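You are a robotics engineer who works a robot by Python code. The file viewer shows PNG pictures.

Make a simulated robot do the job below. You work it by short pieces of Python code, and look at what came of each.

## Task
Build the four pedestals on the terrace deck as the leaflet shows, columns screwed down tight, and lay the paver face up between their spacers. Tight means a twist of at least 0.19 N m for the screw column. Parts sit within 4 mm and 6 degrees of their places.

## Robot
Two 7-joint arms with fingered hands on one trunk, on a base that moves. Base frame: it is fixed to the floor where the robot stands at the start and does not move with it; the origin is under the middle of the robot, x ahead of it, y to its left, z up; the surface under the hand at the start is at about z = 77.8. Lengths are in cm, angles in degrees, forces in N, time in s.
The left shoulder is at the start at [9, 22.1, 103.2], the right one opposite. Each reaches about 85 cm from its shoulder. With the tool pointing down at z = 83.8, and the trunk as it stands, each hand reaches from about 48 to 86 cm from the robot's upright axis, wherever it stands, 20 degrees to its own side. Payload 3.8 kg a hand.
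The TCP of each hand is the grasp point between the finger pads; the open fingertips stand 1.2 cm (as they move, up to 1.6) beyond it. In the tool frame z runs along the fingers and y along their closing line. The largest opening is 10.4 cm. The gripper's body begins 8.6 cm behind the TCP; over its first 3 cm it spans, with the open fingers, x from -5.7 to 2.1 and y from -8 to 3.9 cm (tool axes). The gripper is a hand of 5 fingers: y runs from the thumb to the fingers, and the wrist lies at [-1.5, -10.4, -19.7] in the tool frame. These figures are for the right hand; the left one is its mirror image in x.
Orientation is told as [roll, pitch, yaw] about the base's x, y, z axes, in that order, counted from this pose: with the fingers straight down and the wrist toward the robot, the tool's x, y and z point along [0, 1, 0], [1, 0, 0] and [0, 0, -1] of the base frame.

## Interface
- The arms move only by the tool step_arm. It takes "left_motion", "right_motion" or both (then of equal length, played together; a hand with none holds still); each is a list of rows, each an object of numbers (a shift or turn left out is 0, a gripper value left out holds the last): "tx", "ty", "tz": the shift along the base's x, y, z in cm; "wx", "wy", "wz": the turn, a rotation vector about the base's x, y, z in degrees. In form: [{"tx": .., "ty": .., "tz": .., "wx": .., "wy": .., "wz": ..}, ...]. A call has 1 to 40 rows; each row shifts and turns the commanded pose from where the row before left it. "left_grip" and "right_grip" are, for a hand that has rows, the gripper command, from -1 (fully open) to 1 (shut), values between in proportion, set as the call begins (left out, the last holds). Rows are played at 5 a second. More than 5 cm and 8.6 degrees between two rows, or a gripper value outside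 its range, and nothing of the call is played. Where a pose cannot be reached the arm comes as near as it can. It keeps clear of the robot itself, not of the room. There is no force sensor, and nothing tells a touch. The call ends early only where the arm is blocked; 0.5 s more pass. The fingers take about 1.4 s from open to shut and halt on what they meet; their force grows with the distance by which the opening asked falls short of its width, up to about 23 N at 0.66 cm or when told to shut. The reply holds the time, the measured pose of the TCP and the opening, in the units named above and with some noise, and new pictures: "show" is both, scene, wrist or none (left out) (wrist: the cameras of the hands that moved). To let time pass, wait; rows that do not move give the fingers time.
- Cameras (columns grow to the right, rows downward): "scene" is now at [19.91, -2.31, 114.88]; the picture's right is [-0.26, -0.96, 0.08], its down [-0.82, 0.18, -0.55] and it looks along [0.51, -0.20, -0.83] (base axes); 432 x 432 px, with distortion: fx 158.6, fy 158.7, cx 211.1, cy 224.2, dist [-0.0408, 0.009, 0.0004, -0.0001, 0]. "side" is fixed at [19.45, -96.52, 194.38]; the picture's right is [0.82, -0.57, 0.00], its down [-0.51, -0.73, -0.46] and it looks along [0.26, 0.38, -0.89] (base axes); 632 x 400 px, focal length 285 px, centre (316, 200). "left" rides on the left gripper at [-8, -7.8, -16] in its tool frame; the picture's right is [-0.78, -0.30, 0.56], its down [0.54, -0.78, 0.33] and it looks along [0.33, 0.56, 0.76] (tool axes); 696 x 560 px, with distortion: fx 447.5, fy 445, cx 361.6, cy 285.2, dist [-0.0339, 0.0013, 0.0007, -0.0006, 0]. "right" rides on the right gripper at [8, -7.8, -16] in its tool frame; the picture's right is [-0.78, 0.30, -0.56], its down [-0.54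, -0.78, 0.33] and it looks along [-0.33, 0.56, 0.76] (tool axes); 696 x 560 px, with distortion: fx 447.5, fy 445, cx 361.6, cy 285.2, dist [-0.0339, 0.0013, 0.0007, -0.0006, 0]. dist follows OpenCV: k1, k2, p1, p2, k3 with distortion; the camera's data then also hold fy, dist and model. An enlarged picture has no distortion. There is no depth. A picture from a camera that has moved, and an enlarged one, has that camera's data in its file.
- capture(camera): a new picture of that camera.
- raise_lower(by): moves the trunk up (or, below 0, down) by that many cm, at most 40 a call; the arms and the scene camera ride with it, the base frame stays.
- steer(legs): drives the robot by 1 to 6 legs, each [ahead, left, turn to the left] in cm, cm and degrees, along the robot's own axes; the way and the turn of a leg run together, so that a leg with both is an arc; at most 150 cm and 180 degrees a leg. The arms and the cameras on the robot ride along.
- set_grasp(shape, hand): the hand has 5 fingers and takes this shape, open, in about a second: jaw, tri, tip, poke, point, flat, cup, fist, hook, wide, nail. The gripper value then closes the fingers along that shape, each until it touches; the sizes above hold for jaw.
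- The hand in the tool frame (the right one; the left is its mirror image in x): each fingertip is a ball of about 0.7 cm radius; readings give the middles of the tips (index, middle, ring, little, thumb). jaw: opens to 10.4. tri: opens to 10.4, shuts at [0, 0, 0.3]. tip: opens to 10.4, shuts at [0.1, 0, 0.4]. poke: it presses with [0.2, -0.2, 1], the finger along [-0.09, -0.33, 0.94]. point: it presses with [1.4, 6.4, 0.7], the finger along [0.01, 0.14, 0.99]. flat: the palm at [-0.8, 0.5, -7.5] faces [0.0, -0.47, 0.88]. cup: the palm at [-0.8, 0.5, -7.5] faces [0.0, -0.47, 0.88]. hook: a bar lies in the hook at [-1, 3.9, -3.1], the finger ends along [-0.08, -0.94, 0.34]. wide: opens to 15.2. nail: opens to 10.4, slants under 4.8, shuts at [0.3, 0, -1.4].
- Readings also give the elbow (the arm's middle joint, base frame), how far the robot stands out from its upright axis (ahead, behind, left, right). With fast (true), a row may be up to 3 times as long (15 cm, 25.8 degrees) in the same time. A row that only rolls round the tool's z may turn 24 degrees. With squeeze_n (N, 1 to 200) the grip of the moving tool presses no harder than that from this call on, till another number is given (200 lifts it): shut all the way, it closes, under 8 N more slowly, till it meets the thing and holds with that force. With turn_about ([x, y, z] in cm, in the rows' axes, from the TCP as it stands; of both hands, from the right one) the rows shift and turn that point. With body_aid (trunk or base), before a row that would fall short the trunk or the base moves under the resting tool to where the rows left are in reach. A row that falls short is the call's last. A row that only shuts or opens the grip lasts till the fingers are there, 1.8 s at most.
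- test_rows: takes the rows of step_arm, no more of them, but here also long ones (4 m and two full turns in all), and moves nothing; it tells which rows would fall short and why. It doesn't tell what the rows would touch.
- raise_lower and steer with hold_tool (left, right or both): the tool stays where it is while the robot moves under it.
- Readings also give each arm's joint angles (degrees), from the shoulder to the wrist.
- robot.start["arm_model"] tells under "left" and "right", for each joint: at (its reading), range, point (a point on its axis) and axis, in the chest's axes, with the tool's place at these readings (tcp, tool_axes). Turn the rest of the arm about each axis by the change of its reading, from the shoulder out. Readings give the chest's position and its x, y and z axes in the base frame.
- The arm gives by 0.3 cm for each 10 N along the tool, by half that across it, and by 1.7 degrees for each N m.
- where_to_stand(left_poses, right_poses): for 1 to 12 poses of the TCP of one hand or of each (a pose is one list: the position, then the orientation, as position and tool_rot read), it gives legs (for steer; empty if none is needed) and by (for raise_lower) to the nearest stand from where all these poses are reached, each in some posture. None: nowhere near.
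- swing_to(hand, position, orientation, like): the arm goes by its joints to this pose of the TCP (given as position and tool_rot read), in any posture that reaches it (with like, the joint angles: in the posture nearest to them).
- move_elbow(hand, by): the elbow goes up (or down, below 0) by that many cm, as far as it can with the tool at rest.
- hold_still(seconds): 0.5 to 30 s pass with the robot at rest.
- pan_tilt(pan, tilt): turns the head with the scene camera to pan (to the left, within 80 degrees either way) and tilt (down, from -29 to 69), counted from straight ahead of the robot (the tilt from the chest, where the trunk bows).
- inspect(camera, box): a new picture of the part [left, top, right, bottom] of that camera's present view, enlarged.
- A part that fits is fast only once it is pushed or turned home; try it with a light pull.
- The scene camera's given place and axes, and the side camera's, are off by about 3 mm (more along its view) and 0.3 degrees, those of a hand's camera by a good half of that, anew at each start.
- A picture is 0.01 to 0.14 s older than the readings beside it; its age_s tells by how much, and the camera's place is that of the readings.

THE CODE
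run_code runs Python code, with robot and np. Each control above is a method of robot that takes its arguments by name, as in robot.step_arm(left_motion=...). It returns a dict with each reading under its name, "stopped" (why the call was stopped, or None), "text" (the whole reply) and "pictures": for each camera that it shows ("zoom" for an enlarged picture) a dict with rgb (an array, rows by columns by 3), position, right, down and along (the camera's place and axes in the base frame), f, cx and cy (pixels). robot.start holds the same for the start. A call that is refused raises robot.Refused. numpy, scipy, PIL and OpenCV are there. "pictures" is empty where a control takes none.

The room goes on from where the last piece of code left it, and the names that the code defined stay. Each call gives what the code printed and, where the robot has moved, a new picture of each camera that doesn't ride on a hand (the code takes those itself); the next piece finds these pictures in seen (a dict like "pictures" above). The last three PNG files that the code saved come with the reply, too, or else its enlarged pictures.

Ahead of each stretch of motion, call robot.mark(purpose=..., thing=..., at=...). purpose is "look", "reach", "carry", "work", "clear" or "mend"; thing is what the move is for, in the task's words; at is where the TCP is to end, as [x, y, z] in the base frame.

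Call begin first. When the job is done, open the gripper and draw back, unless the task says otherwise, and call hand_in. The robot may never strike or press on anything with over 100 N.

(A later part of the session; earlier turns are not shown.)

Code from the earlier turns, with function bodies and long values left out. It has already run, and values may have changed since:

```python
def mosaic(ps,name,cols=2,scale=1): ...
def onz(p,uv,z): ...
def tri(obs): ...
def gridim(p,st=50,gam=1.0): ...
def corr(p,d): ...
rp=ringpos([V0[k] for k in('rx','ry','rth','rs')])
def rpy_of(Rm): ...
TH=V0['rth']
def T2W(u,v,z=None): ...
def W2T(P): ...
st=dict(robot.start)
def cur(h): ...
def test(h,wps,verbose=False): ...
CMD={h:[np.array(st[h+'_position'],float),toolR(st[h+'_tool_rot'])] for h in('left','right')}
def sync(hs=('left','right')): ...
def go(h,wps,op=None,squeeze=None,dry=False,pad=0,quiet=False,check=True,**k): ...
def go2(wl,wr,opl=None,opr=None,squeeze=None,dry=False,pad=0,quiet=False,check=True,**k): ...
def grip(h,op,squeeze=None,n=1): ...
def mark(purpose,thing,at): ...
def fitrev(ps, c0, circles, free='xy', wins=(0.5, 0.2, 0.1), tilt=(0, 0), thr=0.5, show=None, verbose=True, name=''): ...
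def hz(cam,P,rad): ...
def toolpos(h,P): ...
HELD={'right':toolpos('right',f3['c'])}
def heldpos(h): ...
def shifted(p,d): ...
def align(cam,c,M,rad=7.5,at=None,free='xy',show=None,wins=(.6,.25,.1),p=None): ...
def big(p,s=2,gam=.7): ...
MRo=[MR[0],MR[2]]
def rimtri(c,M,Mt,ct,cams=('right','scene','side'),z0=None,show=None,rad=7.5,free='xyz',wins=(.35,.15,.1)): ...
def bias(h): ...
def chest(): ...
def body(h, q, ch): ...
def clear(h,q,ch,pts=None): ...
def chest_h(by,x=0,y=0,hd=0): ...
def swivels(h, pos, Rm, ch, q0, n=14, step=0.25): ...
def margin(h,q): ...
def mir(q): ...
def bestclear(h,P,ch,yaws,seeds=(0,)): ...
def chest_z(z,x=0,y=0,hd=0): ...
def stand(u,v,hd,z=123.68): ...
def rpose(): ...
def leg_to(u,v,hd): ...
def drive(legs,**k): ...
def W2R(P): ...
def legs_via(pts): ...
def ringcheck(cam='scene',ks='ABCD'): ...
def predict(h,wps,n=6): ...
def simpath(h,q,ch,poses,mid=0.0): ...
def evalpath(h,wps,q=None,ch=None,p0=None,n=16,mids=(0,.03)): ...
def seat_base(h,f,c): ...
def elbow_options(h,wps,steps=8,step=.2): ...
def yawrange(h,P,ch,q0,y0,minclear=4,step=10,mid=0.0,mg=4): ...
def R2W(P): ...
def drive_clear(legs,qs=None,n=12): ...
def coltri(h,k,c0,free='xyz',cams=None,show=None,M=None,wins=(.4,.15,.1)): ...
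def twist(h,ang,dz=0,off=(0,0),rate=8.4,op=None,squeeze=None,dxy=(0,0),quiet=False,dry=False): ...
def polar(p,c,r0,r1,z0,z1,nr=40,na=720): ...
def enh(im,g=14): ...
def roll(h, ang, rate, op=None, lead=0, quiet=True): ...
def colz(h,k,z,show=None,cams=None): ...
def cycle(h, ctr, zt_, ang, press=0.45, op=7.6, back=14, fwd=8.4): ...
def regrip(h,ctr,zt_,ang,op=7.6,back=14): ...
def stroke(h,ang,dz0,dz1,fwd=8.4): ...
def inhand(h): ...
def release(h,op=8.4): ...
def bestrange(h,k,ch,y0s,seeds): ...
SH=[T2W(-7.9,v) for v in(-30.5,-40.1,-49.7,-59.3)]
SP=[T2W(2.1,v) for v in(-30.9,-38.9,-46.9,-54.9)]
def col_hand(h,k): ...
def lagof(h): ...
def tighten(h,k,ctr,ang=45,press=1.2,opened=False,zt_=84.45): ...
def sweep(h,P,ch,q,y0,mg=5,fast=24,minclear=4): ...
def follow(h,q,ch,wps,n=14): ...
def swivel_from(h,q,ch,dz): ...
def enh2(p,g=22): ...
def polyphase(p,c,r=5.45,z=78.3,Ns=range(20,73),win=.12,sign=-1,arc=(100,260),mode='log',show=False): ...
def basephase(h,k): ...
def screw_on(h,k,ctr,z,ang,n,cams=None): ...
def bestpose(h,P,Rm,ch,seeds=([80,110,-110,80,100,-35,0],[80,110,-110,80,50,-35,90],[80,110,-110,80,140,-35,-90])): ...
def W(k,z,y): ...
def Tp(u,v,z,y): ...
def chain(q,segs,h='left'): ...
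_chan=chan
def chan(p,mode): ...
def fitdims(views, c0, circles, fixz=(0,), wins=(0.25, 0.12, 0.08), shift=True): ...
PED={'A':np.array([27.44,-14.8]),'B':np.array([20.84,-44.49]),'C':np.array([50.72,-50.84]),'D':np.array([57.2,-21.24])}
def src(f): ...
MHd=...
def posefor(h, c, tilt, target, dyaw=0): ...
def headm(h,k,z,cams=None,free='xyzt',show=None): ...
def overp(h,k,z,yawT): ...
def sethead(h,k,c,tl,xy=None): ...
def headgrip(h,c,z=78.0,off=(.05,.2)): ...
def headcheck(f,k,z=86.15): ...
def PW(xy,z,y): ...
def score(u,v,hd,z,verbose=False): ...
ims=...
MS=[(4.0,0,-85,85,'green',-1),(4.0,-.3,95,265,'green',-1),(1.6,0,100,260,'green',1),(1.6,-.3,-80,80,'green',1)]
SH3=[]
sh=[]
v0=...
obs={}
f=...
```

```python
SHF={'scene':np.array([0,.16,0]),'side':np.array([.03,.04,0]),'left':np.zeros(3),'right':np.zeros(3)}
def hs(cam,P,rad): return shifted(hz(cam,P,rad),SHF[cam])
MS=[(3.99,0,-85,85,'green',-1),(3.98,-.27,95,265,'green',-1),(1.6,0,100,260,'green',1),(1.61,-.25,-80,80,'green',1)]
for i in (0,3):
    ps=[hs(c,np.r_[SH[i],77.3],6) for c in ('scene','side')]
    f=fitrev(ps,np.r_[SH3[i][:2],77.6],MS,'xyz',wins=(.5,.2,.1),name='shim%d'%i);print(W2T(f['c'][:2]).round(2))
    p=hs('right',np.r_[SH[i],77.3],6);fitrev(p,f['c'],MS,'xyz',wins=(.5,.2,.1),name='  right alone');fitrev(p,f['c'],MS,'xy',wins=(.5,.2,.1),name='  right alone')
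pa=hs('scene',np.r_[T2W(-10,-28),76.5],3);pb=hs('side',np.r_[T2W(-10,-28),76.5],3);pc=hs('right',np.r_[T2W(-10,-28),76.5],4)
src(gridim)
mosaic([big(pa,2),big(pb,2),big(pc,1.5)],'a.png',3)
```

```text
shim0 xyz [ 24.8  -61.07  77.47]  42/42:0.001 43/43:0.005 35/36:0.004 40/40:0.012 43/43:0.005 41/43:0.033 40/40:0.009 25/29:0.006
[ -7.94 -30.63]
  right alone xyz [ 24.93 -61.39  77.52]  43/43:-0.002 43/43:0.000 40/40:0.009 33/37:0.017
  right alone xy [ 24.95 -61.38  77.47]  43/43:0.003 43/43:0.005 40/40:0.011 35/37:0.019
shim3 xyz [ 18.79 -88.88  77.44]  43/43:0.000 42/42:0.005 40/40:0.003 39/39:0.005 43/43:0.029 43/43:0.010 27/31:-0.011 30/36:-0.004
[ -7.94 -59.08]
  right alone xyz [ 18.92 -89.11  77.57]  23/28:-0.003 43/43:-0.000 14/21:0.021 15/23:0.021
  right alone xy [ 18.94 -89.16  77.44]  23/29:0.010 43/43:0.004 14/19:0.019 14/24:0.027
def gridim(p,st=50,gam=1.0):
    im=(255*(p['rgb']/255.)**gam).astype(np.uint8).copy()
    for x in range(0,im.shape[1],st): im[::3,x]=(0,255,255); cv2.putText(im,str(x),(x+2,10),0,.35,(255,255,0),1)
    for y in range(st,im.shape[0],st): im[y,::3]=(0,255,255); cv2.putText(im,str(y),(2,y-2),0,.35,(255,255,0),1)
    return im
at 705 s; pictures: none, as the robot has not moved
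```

View /workdir/runs/start0/a.png

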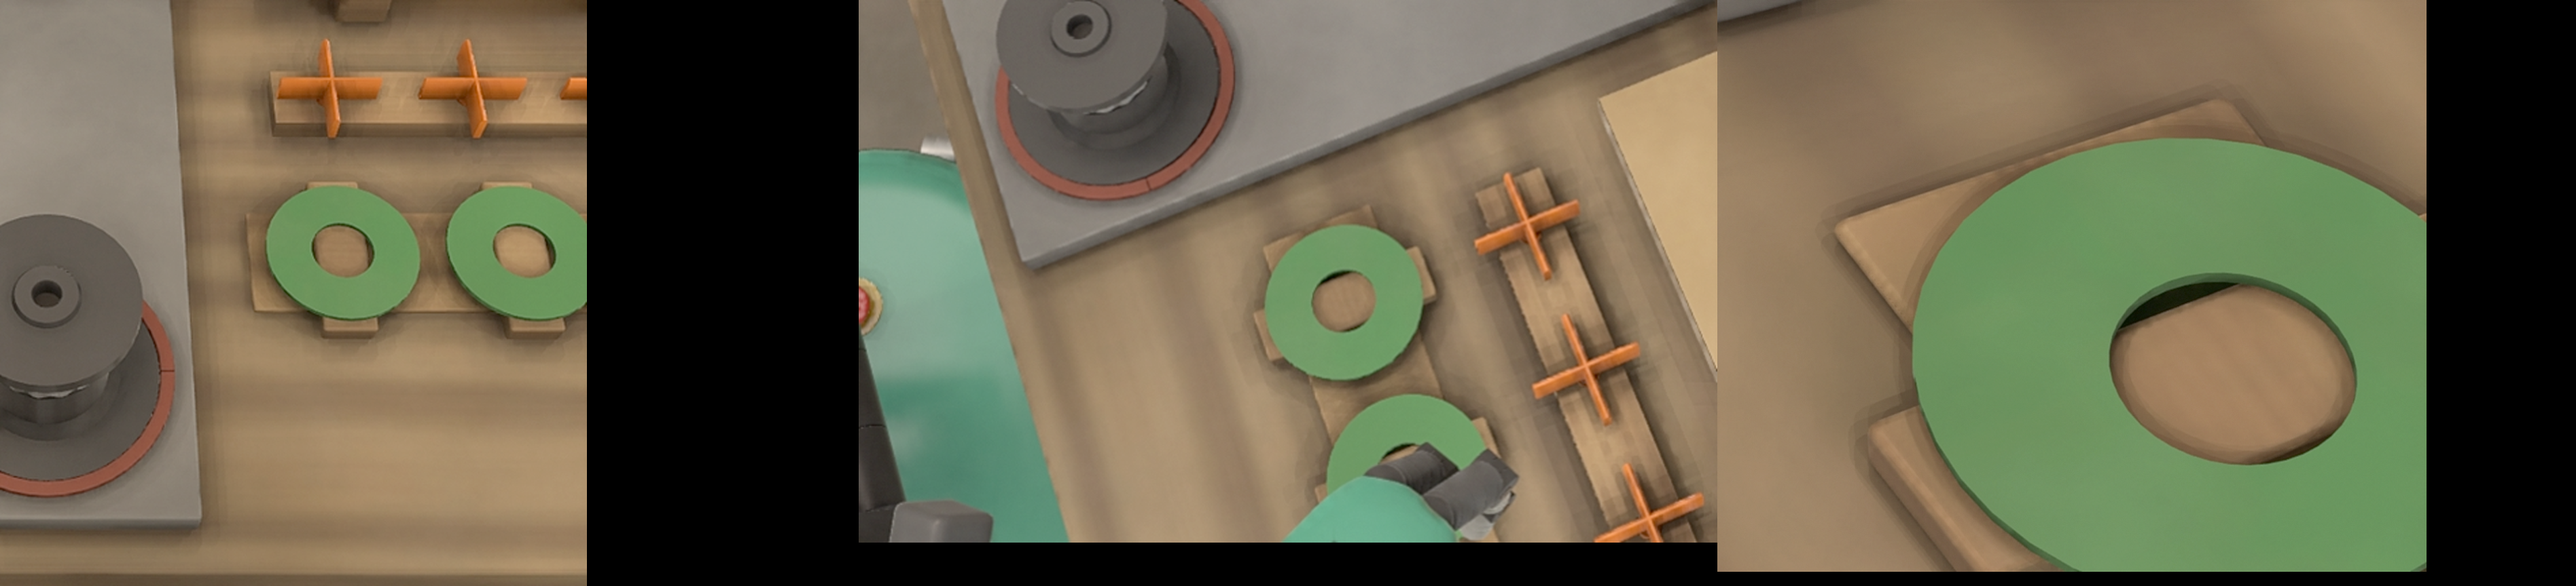

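```python
SH=[T2W(-7.94,v) for v in np.linspace(-30.63,-59.08,4)]
ch=chest();q=np.array(st['left_joint angles'])
segs=[]
for nm,src_,k,yk in (('sh0',SH[0],'D',30),('sh1',SH[1],'A',-45),('sp0',SP[0],'D',45),('sp1',SP[1],'A',-45)):
    prev=segs[-1][1][-1] if segs else list(CMD['left'][0])+list(rpy_of(CMD['left'][1]))
    up=list(prev);up[2]=91
    segs+=[(nm,[up,PW(src_,91,-45),PW(src_,77.7,-45)]),(k,[PW(src_,91,-45),PW(PED[k],91,yk),PW(PED[k],86.6,yk)])]
chain(q,segs,'left')
q=np.array(st['right_joint angles']);segs=[]
for nm,src_,k,yk in (('sh2',SH[2],'C',45),('sh3',SH[3],'B',45),('sh1',SH[1],'A',45),('sp3',SP[3],'C',45),('sp2',SP[2],'B',45),('sp1',SP[1],'A',45)):
    prev=segs[-1][1][-1] if segs else list(CMD['right'][0])+list(rpy_of(CMD['right'][1]))
    up=list(prev);up[2]=91
    segs+=[(nm,[up,PW(src_,91,45),PW(src_,77.7,45)]),(k,[PW(src_,91,45),PW(PED[k],91,yk),PW(PED[k],86.6,yk)])]
chain(q,segs,'right')
print(test('left',[PW(PED['A'],91,75),PW(SH[0],91,-45),PW(SH[0],77.7,-45),PW(SH[0],91,-45),PW(PED['D'],91,30),PW(PED['D'],86.6,30)]))
print(test('left',[PW(PED['A'],91,75),PW(SH[0],91,-45),PW(SH[1],77.7,-45),PW(SP[1],78.3,-45),PW(SP[1],91,-45),PW(PED['A'],91,-45),PW(PED['A'],86.6,-45)]))
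```

```text
sh0 err 0.0 (9.6, 'hand') margin 5 [  64.    8. -100.   80.   33.  -45.   50.]
   D err 0.0 (9.2, 'hand') margin 31 [ 73.  38. -85.  63.  43. -58.  70.]
   sh1 err 0.0 (9.3, 'hand') margin 11 [  63.  -12. -101.   58.   38.  -43.   48.]
   A err 0.0 (11.8, 'hand') margin 11 [  76.   94. -106.  121.   91.  -27.  -27.]
   sp0 err 0.0 (11.9, 'hand') margin 17 [ 67.  -3. -99.  51.  57. -33.  25.]
   D err 0.0 (9.9, 'hand') margin 20 [ 76.  33. -90.  58.  44. -66.  85.]
   sp1 err 0.9 (9.9, 'hand') margin 1 [ 62. -22. -90.  26.  57. -32.  14.]
   A err 0.0 (11.8, 'hand') margin 2 [ 67.  94. -97. 121.  91. -26. -27.]
   sh2 err 0.0 (71.0, 'hand') margin 18 [ 19.  71. -45.  93.  97. -34. -47.]
   C err 0.0 (39.0, 'cam') margin 25 [ 65.   2. -55.  36.  61. -50. -24.]
   sh3 err 0.0 (39.0, 'cam') margin 26 [ 15.  71. -37.  78. 114. -42. -70.]
   B err 0.0 (37.8, 'hand') margin 12 [ 25.  35. -56. 125.  26. -69.  21.]
   sh1 err 0.0 (37.8, 'hand') margin 14 [ 15.  61. -39. 102.  69. -39. -23.]
   A err 0.0 (9.4, 'hand') margin 3 [ 42. -20. -73.  70.  12. -68.  34.]
   sp3 err 0.0 (9.6, 'hand') margin 3 [ 32.  48. -31.  59.  90. -56. -64.]
   C err 0.0 (39.0, 'cam') margin 25 [ 64.   2. -51.  36.  58. -51. -25.]
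   sp2 err 0.0 (39.0, 'cam') margin 25 [ 30.  47. -36.  72.  82. -50. -49.]
   B err 0.0 (37.8, 'hand') margin 15 [ 26.  36. -57. 125.  26. -69.  22.]
   sp1 err 0.0 (37.8, 'hand') margin 15 [ 32.  44. -42.  79.  71. -48. -34.]
   A err 0.0 (9.4, 'hand') margin 3 [ 44. -20. -75.  70.  14. -68.  36.]
every row is in reach
left hand would fall short: row 4 (row 4: the arm would meet the robot's body; short by 2.3 cm and 0.0 degrees; another posture of the arm reaches the last pose; with body_aid the robot looks for a place from which the rows are in reach)
at 705 s; pictures: scene, side
```

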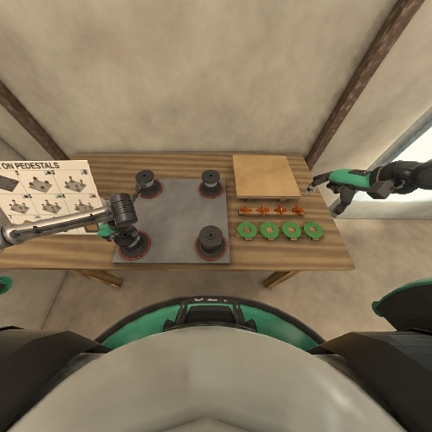

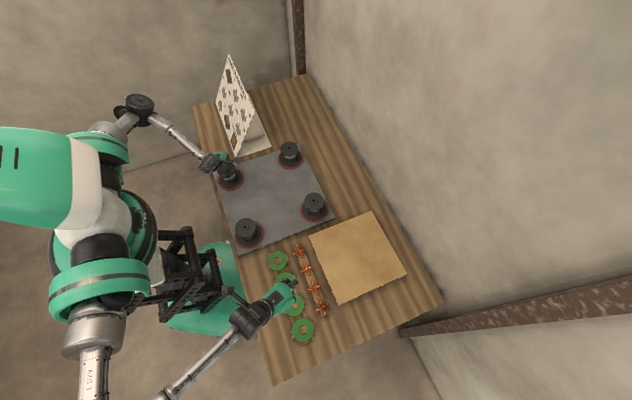

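```python
for yk in (45,135,-45):
    print(yk,test('right',[PW(SP[1],91,45),PW(SP[1],78.3,45),PW(SP[1],91,45),PW(PED['A'],91,yk),PW(PED['A'],87,yk)]))
print(test('right',[PW(SH[2],91,45),PW(SH[2],77.7,45),PW(SH[2],91,45),PW(PED['C'],91,45),PW(PED['C'],86.6,45),PW(PED['C'],91,45),PW(SH[3],91,45),PW(SH[3],77.7,45),PW(SH[3],91,45),PW(PED['B'],91,45),PW(PED['B'],86.6,45)]))
print(test('left',[PW(PED['A'],91,75),PW(SH[0],91,-45),PW(SH[1],91,-45),PW(SH[1],77.7,-45),PW(SH[1],91,-45),PW(PED['A'],91,-45),PW(PED['A'],86.6,-45)]))
print(test('left',[PW(PED['A'],91,75),PW(SH[0],91,-45),PW(SP[0],91,-45),PW(SP[0],78.3,-45)]))
print(robot.where_to_stand(left_poses=[PW(SP[1],78.3,-45),PW(SP[0],78.3,-45),PW(SH[1],77.7,-45),PW(PED['A'],87,-45),PW(PED['D'],87,45)],right_poses=[PW(SP[3],78.3,45),PW(SP[2],78.3,45),PW(PED['C'],87,45),PW(PED['B'],87,45)])['text'][:400])
```

```text
45 right hand would fall short: row 4, 5 (row 4: the arm would meet the other arm; short by 11.2 cm and 0.0 degrees; the last pose is in reach with the trunk moved by -20.0 cm; with body_aid the robot looks for a place from which the rows are in reach)
135 right hand would fall short: row 4, 5 (row 4: joint 2 at its end (1 is at the shoulder); short by 3.6 cm and 6.0 degrees; no clear posture reaches the last pose from here; it does with the base 0.0 cm ahead and 10.0 to the left; with body_aid the robot looks for a place from which the rows are in reach)
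-45 right hand would fall short: row 4, 5 (row 4: the arm would meet the other arm; short by 18.8 cm and 29.0 degrees; no clear posture reaches the last pose from here; it does with the base 0.0 cm ahead and 20.0 to the left and the trunk moved by -15.0; with body_aid the robot looks for a place from which the rows are in reach)
every row is in reach
every row is in reach
every row is in reach
legs: [[7.5, -7.5, 0.0]]
by: -10.0
at 705 s; pictures: scene, side
```

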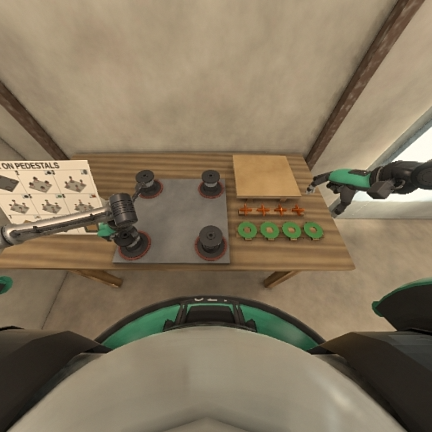

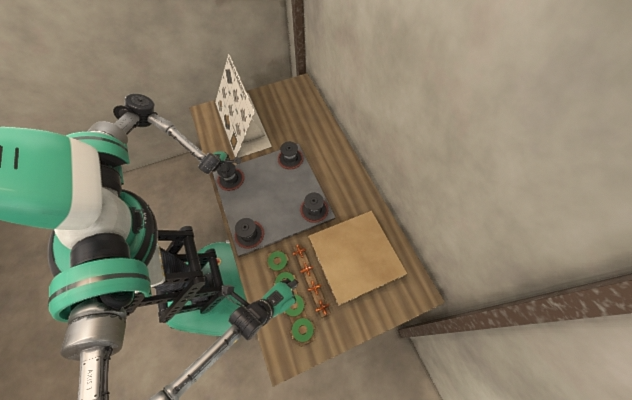

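```python
mark('clear','head',PW(PED['A'],95,60))
release('left',10.4)
sync(('right',))
mark('reach','shim',PW(SH[2],77.7,45))
go2([PW(PED['A'],91,75),PW(PED['A']+[3,0],95,50)],[PW(SH[2],88,45),PW(SH[2],81.3,45)],opr=10.4,v=3.5,blend=3,pad=1)
def shimlook(h,c,free='xy',show=None,name='shim'):
    p=hz(h,c,6);return fitrev(p,c,MS,free,wins=(.7,.25,.1),show=show,name=name)
sh=[];f=shimlook('right',np.r_[SH[2],77.46],show=sh);g=shimlook('right',f['c'],'xyz');print(SH[2],st['right_fingertips'])
g=headm('left','A',84.28,cams=('side','scene'),show=sh)
mosaic(sh,'a.png',3)
```

```text
left [27.5, -14.94, 86.19] [1.2, 0.9, 62.8] open 9.61 cmd [ 27.64 -15.    85.96] [ 1.4  0.6 62.8] t 706.2
   wrist sprang back by 0.1
left [30.5, -14.75, 95.09] [0.0, -0.2, 37.7] open 9.68 cmd [ 30.44 -14.8   95.  ] [ 0.   0.  37.8] t 709.0
right [20.49, -79.59, 81.32] [0.0, -0.4, 32.7] open 9.65 cmd [ 20.79 -79.61  81.3 ] [ 0.   0.  32.8] t 709.0
shim xy [ 20.88 -79.83  77.46]  33/35:-0.009 39/39:-0.004 40/40:0.012 37/39:0.015
shim xyz [ 20.89 -79.84  77.44]  32/33:-0.006 38/39:-0.001 40/40:0.013 38/39:0.019
[ 20.79319101 -79.61326491] [[0.8, 5.9, 0.34], [-0.92, 5.89, 0.42], [-2.47, -0.67, -5.44], [-3.7, -0.72, -6.2], [-0.01, -5.86, 0.23]]
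head xyzt [ 27.53 -14.81  84.26] [-0.1 -0.1] 35/35:-0.002 30/34:-0.007 40/40:-0.009 33/33:-0.007 39/41:0.005 27/29:-0.010 40/40:0.015 35/35:-0.004
at 713 s; pictures: scene, side
```

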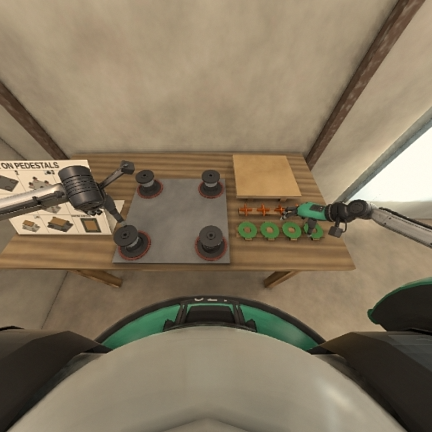

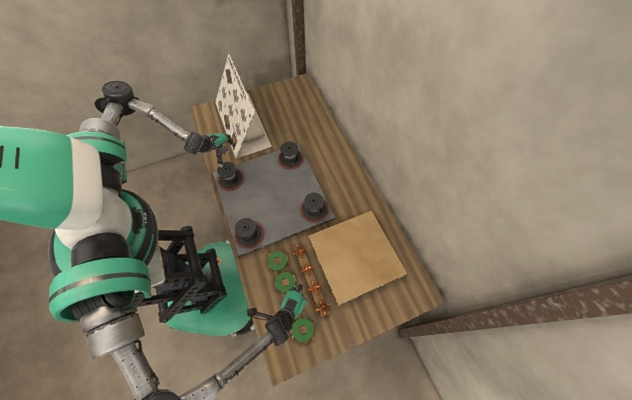

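View /workdir/runs/start0/a.png

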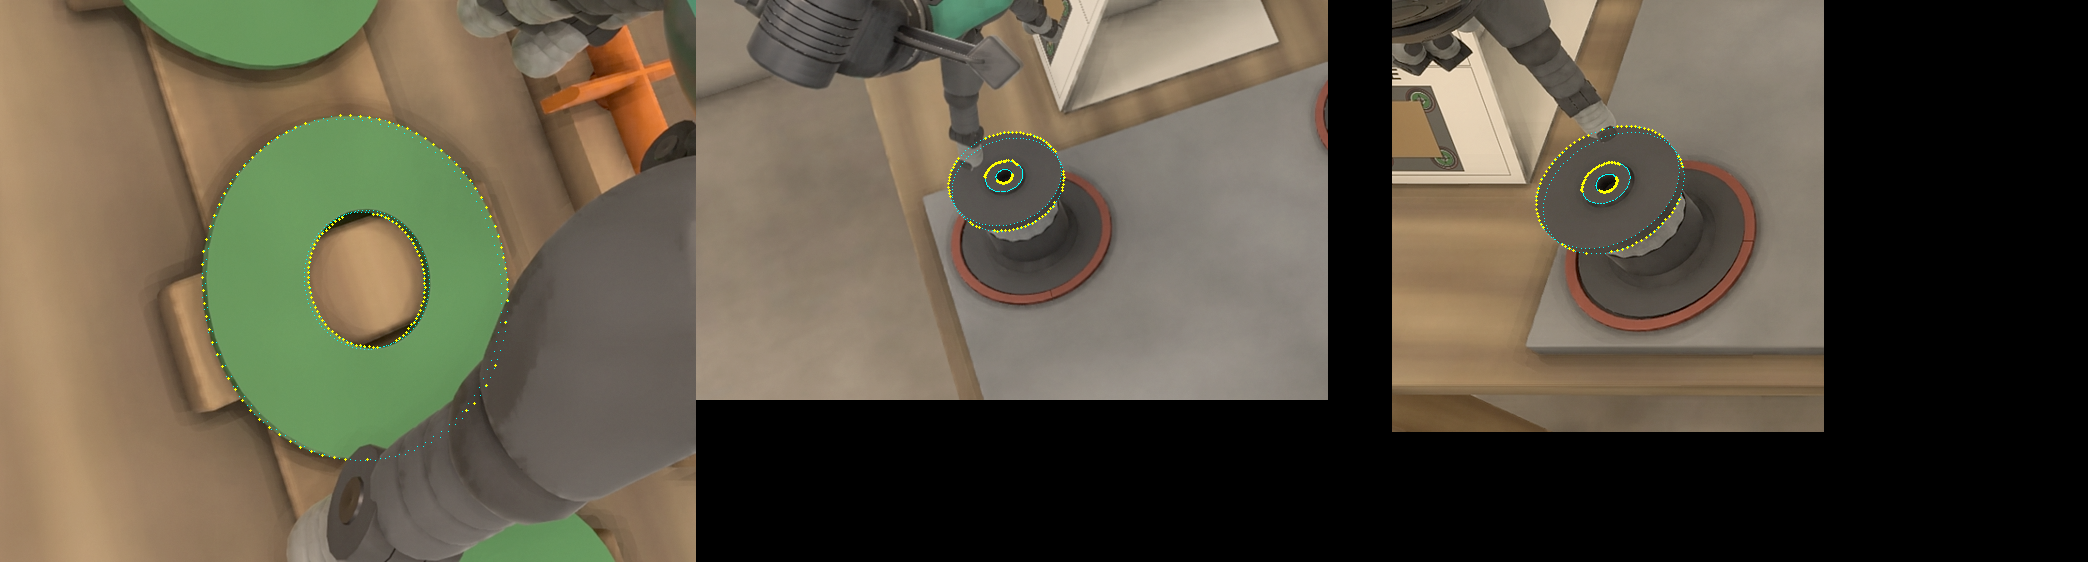

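```python
def shimgrip(h,c,dz=.22,off=(0,.1)):
    p,Rm=CMD[h];pc,Rc=cur(h)
    t=p+(np.array(c)+[0,0,dz]-Rc@[off[0],off[1],0]-pc)
    go(h,[list(t+[0,0,1.8]),list(t)],v=1.8,acc=.7,blend=.8)
    f=shimlook(h,c,'xyz',name='before closing');pp,Rm=cur(h);o=Rm.T@(f['c']-pp);print(o.round(2))
    if np.hypot(o[0]-off[0],o[1]-off[1])>.4 or abs(o[2]-dz)>.2: raise RuntimeError('off')
    grip(h,0,squeeze=8,n=6);sh=[]
    f=shimlook(h,f['c'],'xyzt',show=sh,name='gripped')
    pp,Rm=cur(h);HELD[h]=Rm.T@(f['c']-pp);print(HELD[h].round(2))
    mosaic(sh+[big(hz('scene',c,6),1.3),big(hz('side',c,6),1.2)],'a.png',3)
shimgrip('right',np.r_[f['c'][:2],77.45])
```

```text
right [21.03, -79.97, 77.67] [0.1, -0.3, 32.6] open 9.65 cmd [ 21.1  -79.91  77.65] [ 0.   0.  32.8] t 717.1
before closing xyz [ 20.84 -79.84  77.45]  24/24:-0.005 36/41:-0.005 40/40:0.015 37/38:0.009
[ 0.21 -0.1   0.22]
right [21.06, -79.97, 77.7] [0.0, -0.3, 32.6] open 7.21 cmd [ 21.1  -79.91  77.65] [ 0.   0.  32.8] t 720.8
 tips [[0.92, 4.19, 0.28], [-0.9, 4.32, 0.37], [-2.51, -0.52, -6.46], [-3.5, -0.7, -6.87], [0.02, -4.44, 0.26]]
gripped xyzt [ 20.81 -79.85  77.45] [-0.4  0. ] 18/24:-0.014 34/38:-0.003 40/40:0.011 37/38:0.011
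[ 0.23 -0.15  0.25]
at 724 s; pictures: scene, side
```

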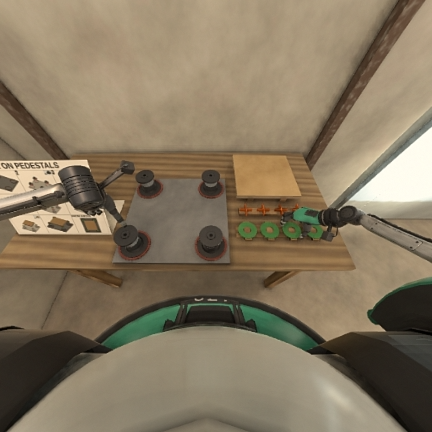

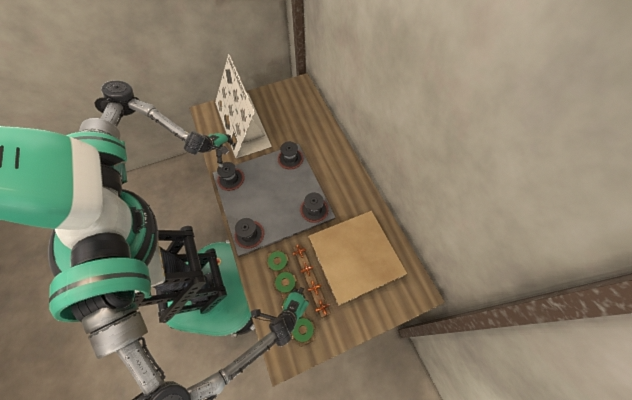

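View /workdir/runs/start0/a.png

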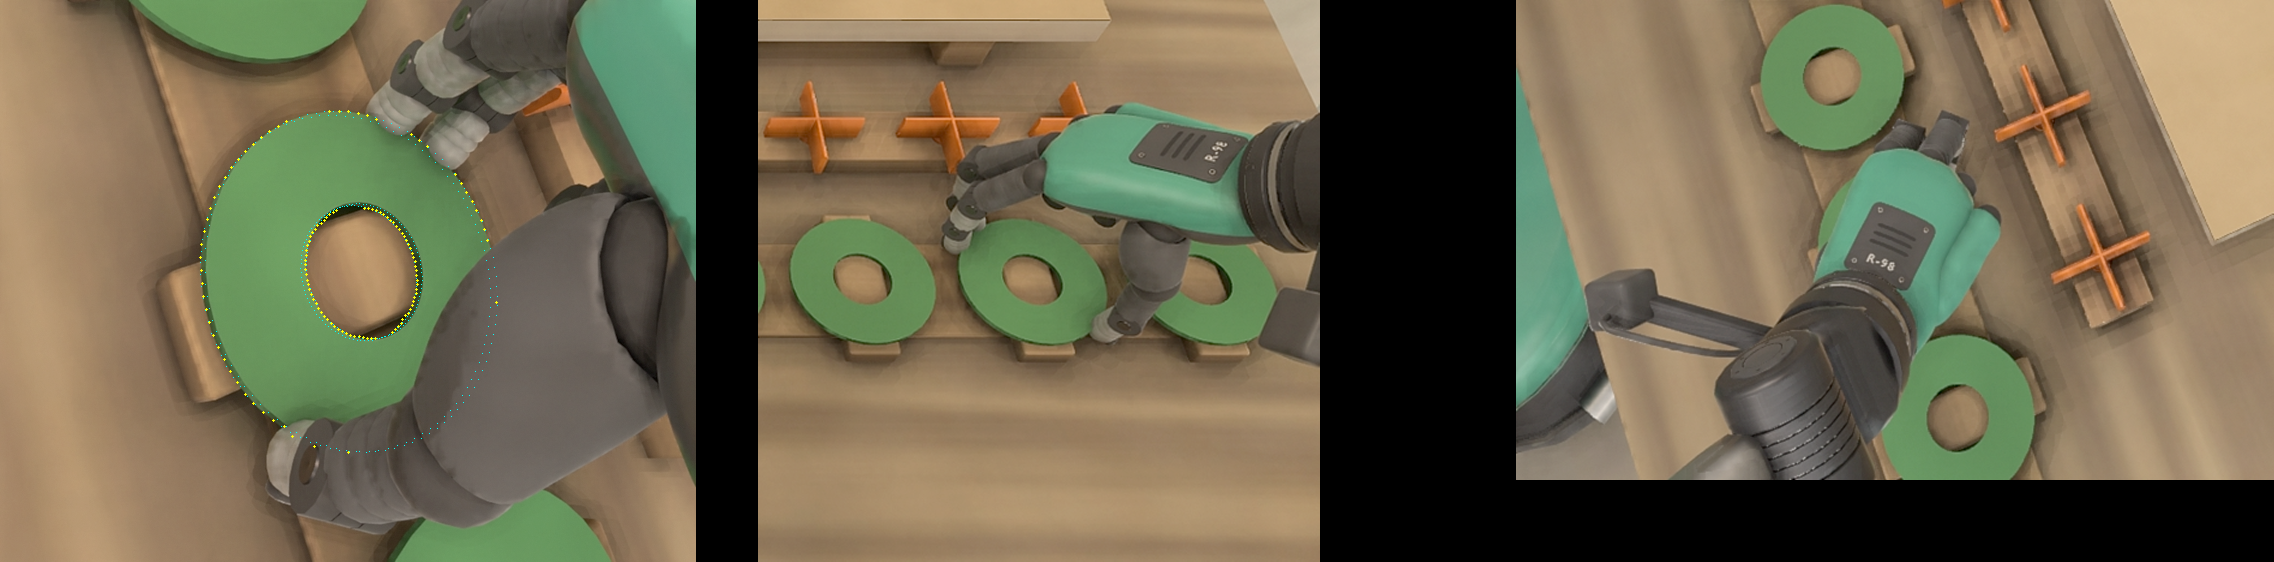

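```python
ZH=84.26+1.9   # top of a seated head's disc
mark('carry','shim',PW(PED['C'],ZH+.5,45))
p0=CMD['right'][0]
go('right',[list(p0+[0,0,2.5])],v=1.2,acc=.5)
sh=[];f=shimlook('right',heldpos('right'),'xyzt',show=sh,name='lifted');pp,Rm=cur('right');HELD['right']=Rm.T@(f['c']-pp);print(HELD['right'].round(2),st['right_fingertips'])
mosaic(sh+[big(hz('scene',f['c'],6),1.3)],'a.png',2)
```

```text
right [21.07, -79.82, 80.3] [0.0, -0.3, 32.6] open 7.21 cmd [ 21.1  -79.91  80.15] [ 0.   0.  32.8] t 726.3
lifted xyzt [ 20.83 -79.98  79.95] [-0.2  0.4] 21/23:0.005 34/41:-0.002 40/40:0.001 40/40:-0.002
[-0.   -0.29  0.35] [[0.92, 4.19, 0.28], [-0.9, 4.32, 0.37], [-2.47, -0.41, -6.59], [-3.74, -0.65, -7.16], [0.02, -4.44, 0.26]]
at 729 s; pictures: scene, side, a.png
```

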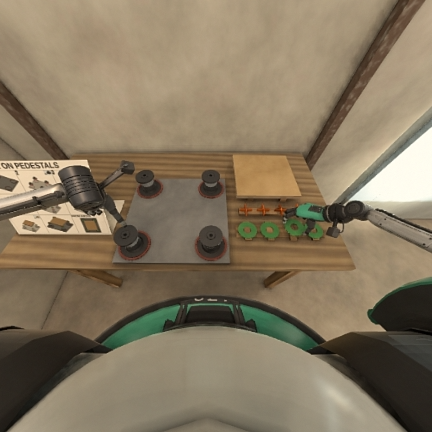

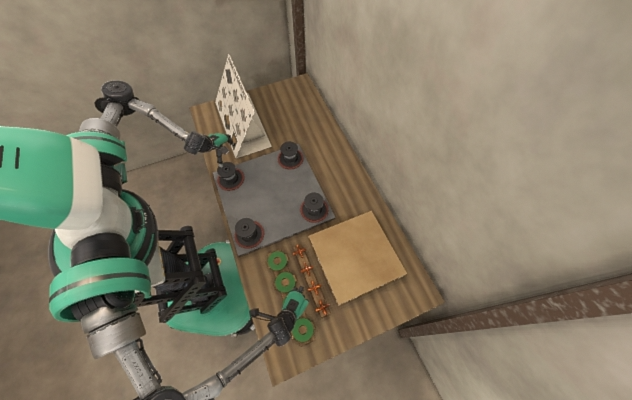

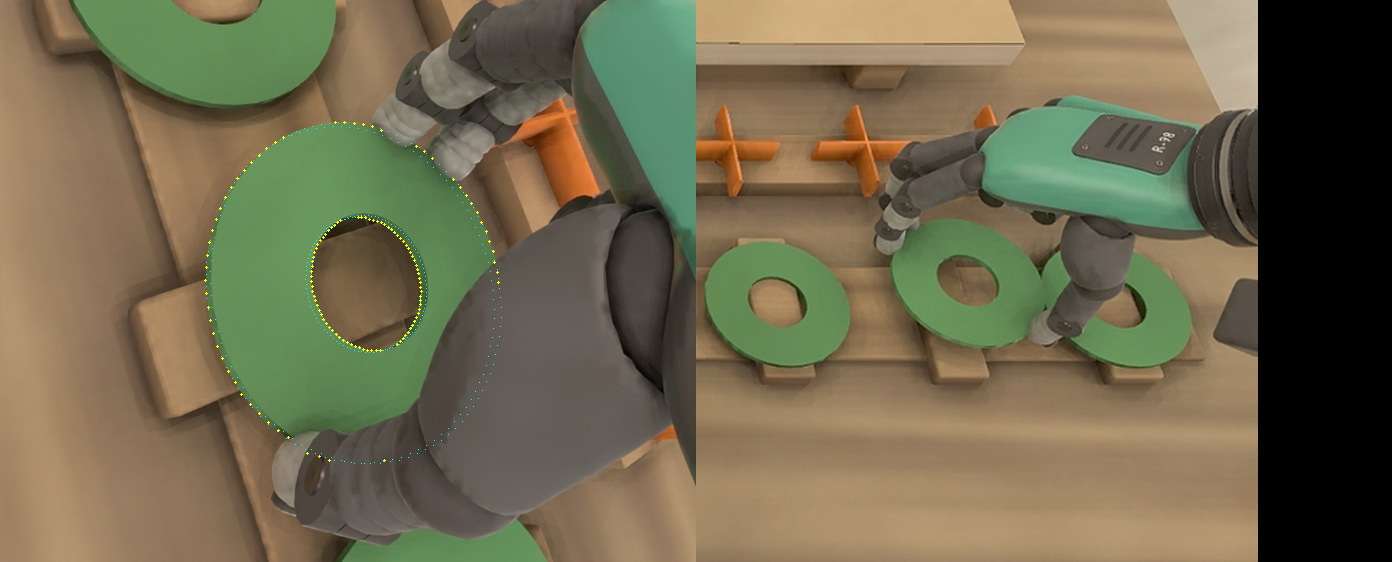

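```python
PED.update({'A':np.array([27.5,-14.79]),'B':np.array([20.92,-44.47]),'C':np.array([50.65,-50.75]),'D':np.array([57.07,-21.23])})
def ringcams(h,k,cams=None,rad=8,dz=6):
    ct=np.r_[rp[k],78.17];PS=[]
    for cam in cams or (h,'side','scene'):
        p=hz(cam,ct+[0,0,dz],rad)
        f=fitrev(p,ct,MRo,'xy',wins=(.6,.25,.1),verbose=False);PS.append(shifted(p,ct-f['c']))
        print('  ',cam,'shift',(ct-f['c'])[:2].round(2),[len(x[2]) for x in f['inl']])
    return PS
def shimm(h,k,z,show=None,cams=None):
    PS=ringcams(h,k,cams)
    f=fitrev(PS,np.r_[PED[k],z],MS,'xyzt',wins=(.5,.2,.1),show=show,name='shim')
    for p in PS:
        try:
            a=fitrev(p,f['c'],MS,'xy',wins=(.2,.1),tilt=f['tilt'],verbose=False)
            b=fitrev(p,np.r_[PED[k],84.26],MHd[1:2],'xy',wins=(.25,.1),verbose=False)
            print('   shim',a['c'].round(2),'head rim',b['c'].round(2),[len(x[2]) for x in b['inl']])
        except Exception as e: print(e)
    return f
HELD['right']=np.array([.05,-.22,.3])
p0=CMD['right'][0]
go('right',[list(p0+[0,0,6])+[0,0,TH+45],PW(PED['C']-[6,6],91.5,45),overp('right','C',90,45),overp('right','C',87.5,45)],v=3.5,blend=4,pad=1)
sh=[];f=shimm('right','C',87.5,show=sh);mosaic(sh,'a.png',3);print(PED['C'])
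```

```text
right [50.68, -50.66, 87.77] [0.1, -0.1, 32.7] open 7.37 cmd [ 50.86 -50.67  87.8 ] [ 0.   0.  32.8] t 735.9
   right shift [-0.21  0.06] [6, 43]
   side shift [0.04 0.06] [16, 43]
   scene shift [0.04 0.16] [31, 43]
shim xyzt [ 50.55 -50.54  87.25] [0.7 0. ] 20/21:0.009 5/30:0.077 40/40:-0.012 19/40:-0.052 11/12:-0.024 25/27:-0.002 6/9:0.047 8/13:0.009 19/20:0.015 32/34:0.002 9/9:-0.013 31/32:-0.006
   shim [ 50.56 -50.53  87.25] head rim [ 50.95 -50.78  84.26] [25]
   shim [ 50.52 -50.55  87.25] head rim [ 50.54 -50.59  84.26] [18]
   shim [ 50.56 -50.53  87.25] head rim [ 50.66 -50.74  84.26] [31]
[ 50.65 -50.75]
at 739 s; pictures: scene, side
```

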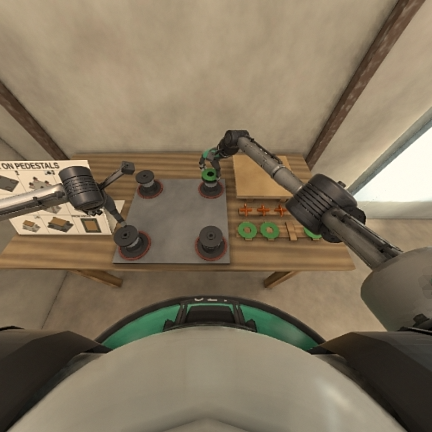

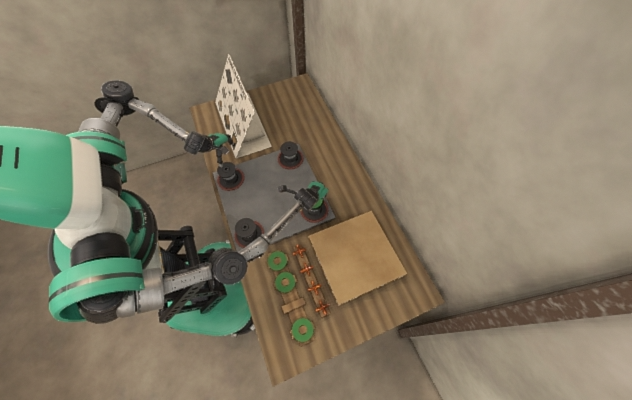

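View /workdir/runs/start0/a.png

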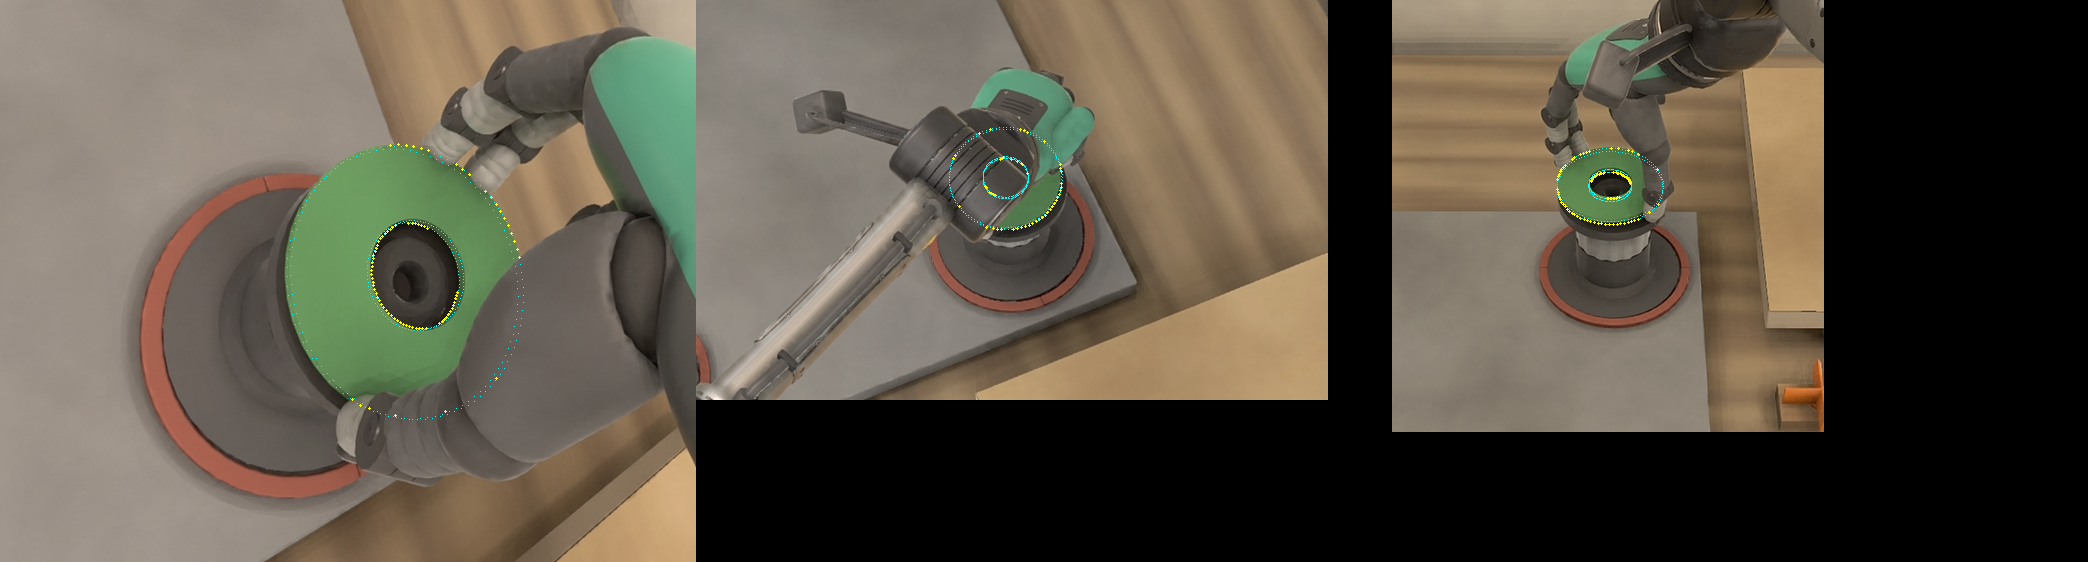

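```python
MHH=[(0.61,2.17,100,260,'log',1)]
def shimrel(h,k,z,show=None):
    p=hz(h,np.r_[PED[k],86.8],5)
    a=fitrev(p,np.r_[PED[k],84.26]-f['ps'][0]['position']*0,MHH,'xy',wins=(.4,.2,.1),show=show,name='hole')
    p=shifted(p,np.r_[PED[k],84.26]-a['c'])
    b=fitrev(p,np.r_[PED[k],z],MS,'xyz',wins=(.5,.2,.1),show=show,name='shim hand')
    fitrev(p,b['c'],MS,'xyzt',wins=(.2,.1),name='shim hand')
    q=hs('scene',np.r_[PED[k],86],5)
    c=fitrev([p,q],b['c'],MS,'xyz',wins=(.3,.15,.1),name='shim hand+scene')
    return c
sh=[];g=shimrel('right','C',87.3,sh);mosaic(sh,'a.png',2)
```

```text
hole xy [ 50.83 -50.78  84.26]  39/40:-0.002
shim hand xyz [ 50.54 -50.6   87.34]  20/22:0.007 29/35:0.006 21/40:-0.047 40/40:-0.013
shim hand xyzt [ 50.41 -50.59  87.57] [1.1 2.1] 16/26:0.019 34/37:0.012 40/40:-0.029 40/40:-0.010
shim hand+scene xyz [ 50.56 -50.59  87.29]  22/26:0.022 31/34:0.008 20/40:-0.050 40/40:-0.011 25/25:0.004 32/33:0.002 10/11:-0.015 18/19:-0.023
at 743 s; pictures: a.png
```

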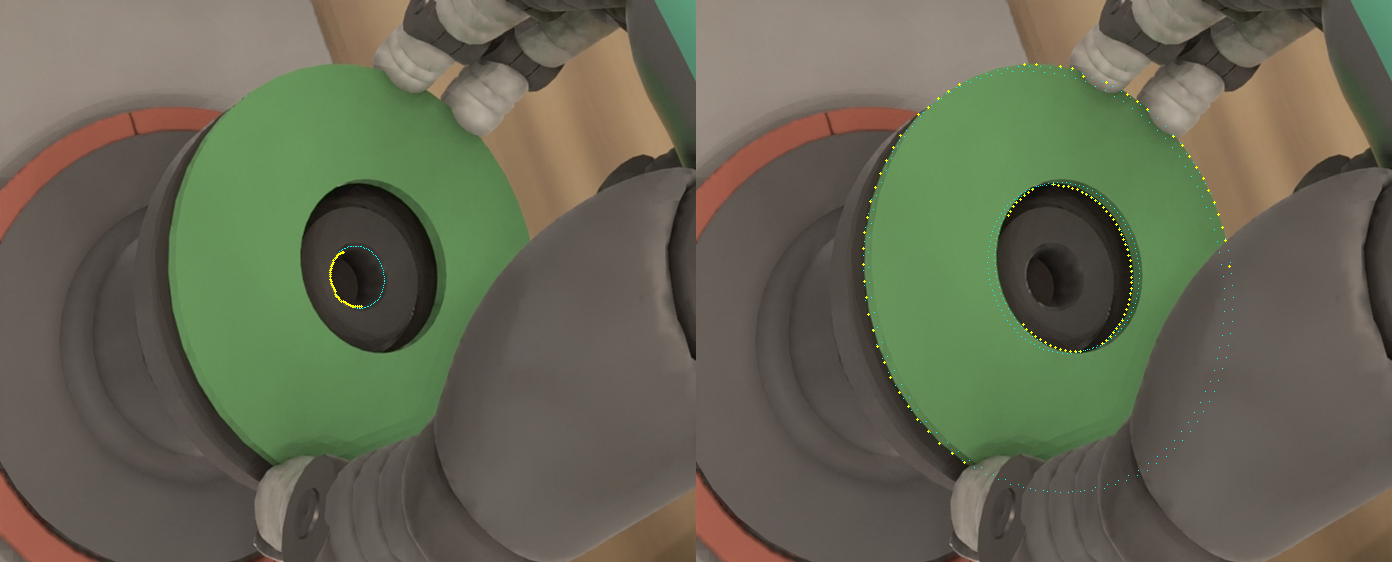

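```python
def setshim(h,k,c,tl=(0,0),zt=86.42):
    w1=posefor(h,c,tl,[*PED[k],87.0]);w2=posefor(h,c,tl,[*PED[k],zt])
    mark('carry','shim',w2[:3])
    go(h,[list(w1),list(w2)],v=0.4,acc=.3,blend=.15,pad=1)
    sh=[]
    p=hz(h,np.r_[PED[k],86.5],5)
    a=fitrev(p,np.r_[PED[k],84.26],MHH,'xy',wins=(.4,.2,.1),name='hole');p=shifted(p,np.r_[PED[k],84.26]-a['c'])
    q=hs('scene',np.r_[PED[k],86],5)
    fitrev(p,np.r_[PED[k],86.46],MS,'xy',wins=(.4,.15,.1),name='hand, seated height')
    c=fitrev([p,q],np.r_[PED[k],86.5],MS,'xyzt',wins=(.3,.15,.1),name='shim hand+scene')
    print(PED[k],st[h+'_fingertips']);mosaic([big(p,1.3),big(q,1.7)],'a.png',2)
setshim('right','C',[50.55,-50.57,87.3],(.4,.2))
```

```text
right [50.86, -50.71, 87.09] [-0.5, -0.3, 32.8] open 7.22 cmd [ 50.96 -50.85  86.92] [-0.4  0.  32.8] t 744.8
hole xy [ 50.86 -50.8   84.26]  39/40:-0.001
hand, seated height xy [ 50.78 -50.66  86.46]  11/19:0.046 1/20:0.081 40/40:-0.002 38/40:-0.004
shim hand+scene xyzt [ 50.66 -50.61  86.59] [ 0.3 -0.4] 20/22:0.023 31/36:0.018 19/40:-0.052 36/39:0.001 25/25:-0.003 34/37:0.002 4/4:-0.041 33/35:-0.010
[ 50.65 -50.75] [[0.92, 4.19, 0.28], [-0.9, 4.32, 0.37], [-2.52, -0.5, -6.45], [-3.74, -0.65, -7.16], [0.03, -4.48, 0.24]]
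at 747 s; pictures: scene, side, a.png
```

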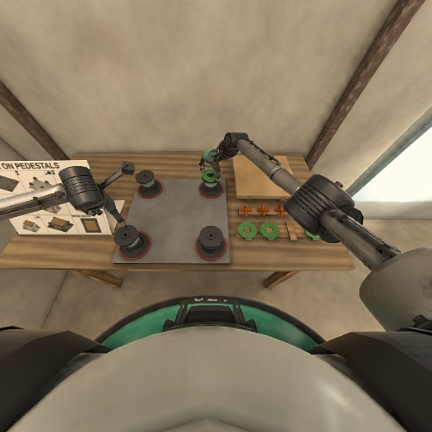

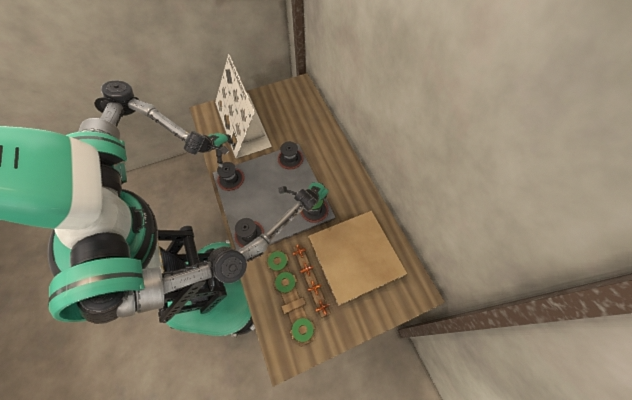

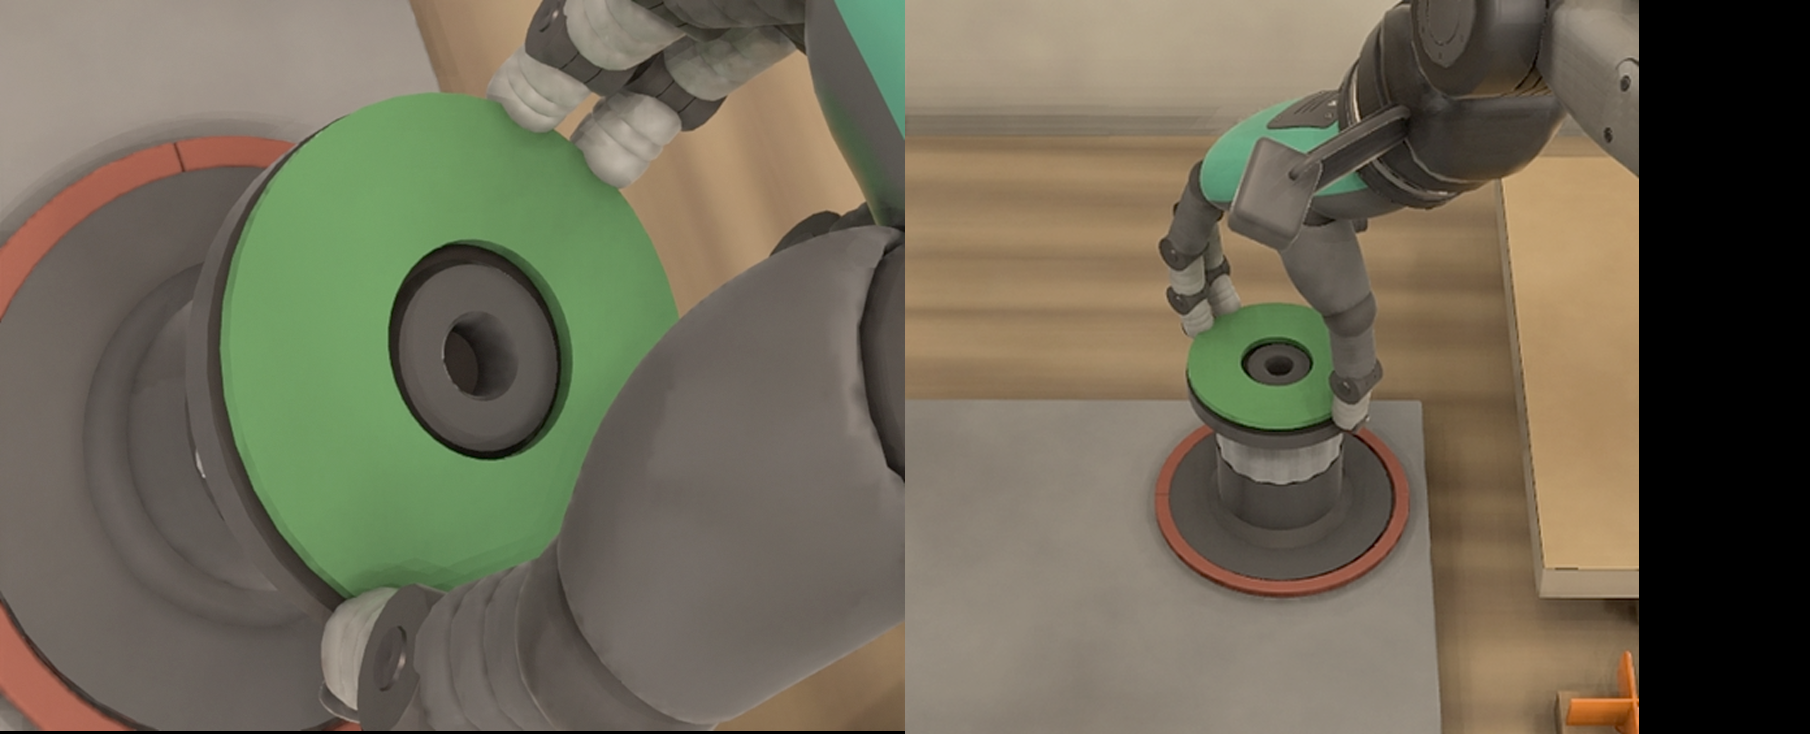

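```python
p0=CMD['right'][0]
go('right',[list(p0+[0,-.08,-.1])],v=.3)
mark('clear','shim',PW(PED['C'],91,45))
grip('right',10.4,n=4)
mark('reach','shim',PW(SH[3],77.7,45))
go('right',[list(CMD['right'][0]+[0,0,5])+[0,0,TH+45],PW(SH[3]+[2,2],89,45),PW(SH[3]+[.2,-.2],81,45)],v=4,blend=3.5,pad=1)
sh=[];f=shimlook('right',np.r_[SH[3],77.46],show=sh);g=shimlook('right',f['c'],'xyz');print(SH[3])
def shimcheck(k,show=None,cams=('side','scene')):
    PS=ringcams(None,k,cams)
    a=fitrev(PS,np.r_[PED[k],86.46],MS[:2]+MS[2:3],'xyzt',wins=(.4,.15,.1),show=show,name='shim on '+k)
    b=fitrev(PS,np.r_[PED[k],84.26],MHH,'xy',wins=(.3,.15,.1),name='hole')
    return a,b
shimcheck('C',sh);mosaic(sh,'a.png',3)
```

```text
right [50.86, -50.75, 87.07] [-0.5, -0.3, 32.8] open 7.31 cmd [ 50.96 -50.93  86.82] [-0.4  0.  32.8] t 749.7
right [50.8, -50.81, 86.89] [-0.5, -0.2, 32.8] open 9.64 cmd [ 50.96 -50.93  86.82] [-0.4  0.  32.8] t 755.8
 tips [[0.79, 5.89, 0.29], [-0.91, 5.96, 0.44], [-2.49, -0.74, -5.55], [-3.7, -0.91, -6.25], [0.03, -5.91, 0.1]]
right [18.68, -88.87, 81.14] [0.2, -0.1, 32.6] open 9.64 cmd [ 18.99 -89.08  81.  ] [ 0.   0.  32.8] t 760.6
shim xy [ 18.98 -89.17  77.46]  29/34:0.001 40/41:0.005 40/40:0.016 40/40:0.025
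shim xyz [ 18.95 -89.18  77.5 ]  32/32:-0.005 40/40:-0.001 40/40:0.013 40/40:0.020
[ 18.78958586 -88.88252473]
   side shift [0.04 0.04] [20, 43]
   scene shift [0.03 0.16] [26, 43]
shim on C xyzt [ 50.52 -50.79  86.56] [1.5 0.8] 43/43:0.015 42/42:0.012 0/4:-0.058 43/43:-0.003 12/12:0.008 31/31:-0.008
hole xy [ 50.65 -50.76  84.26]  40/40:-0.004 38/38:0.008
at 765 s; pictures: scene, side
```

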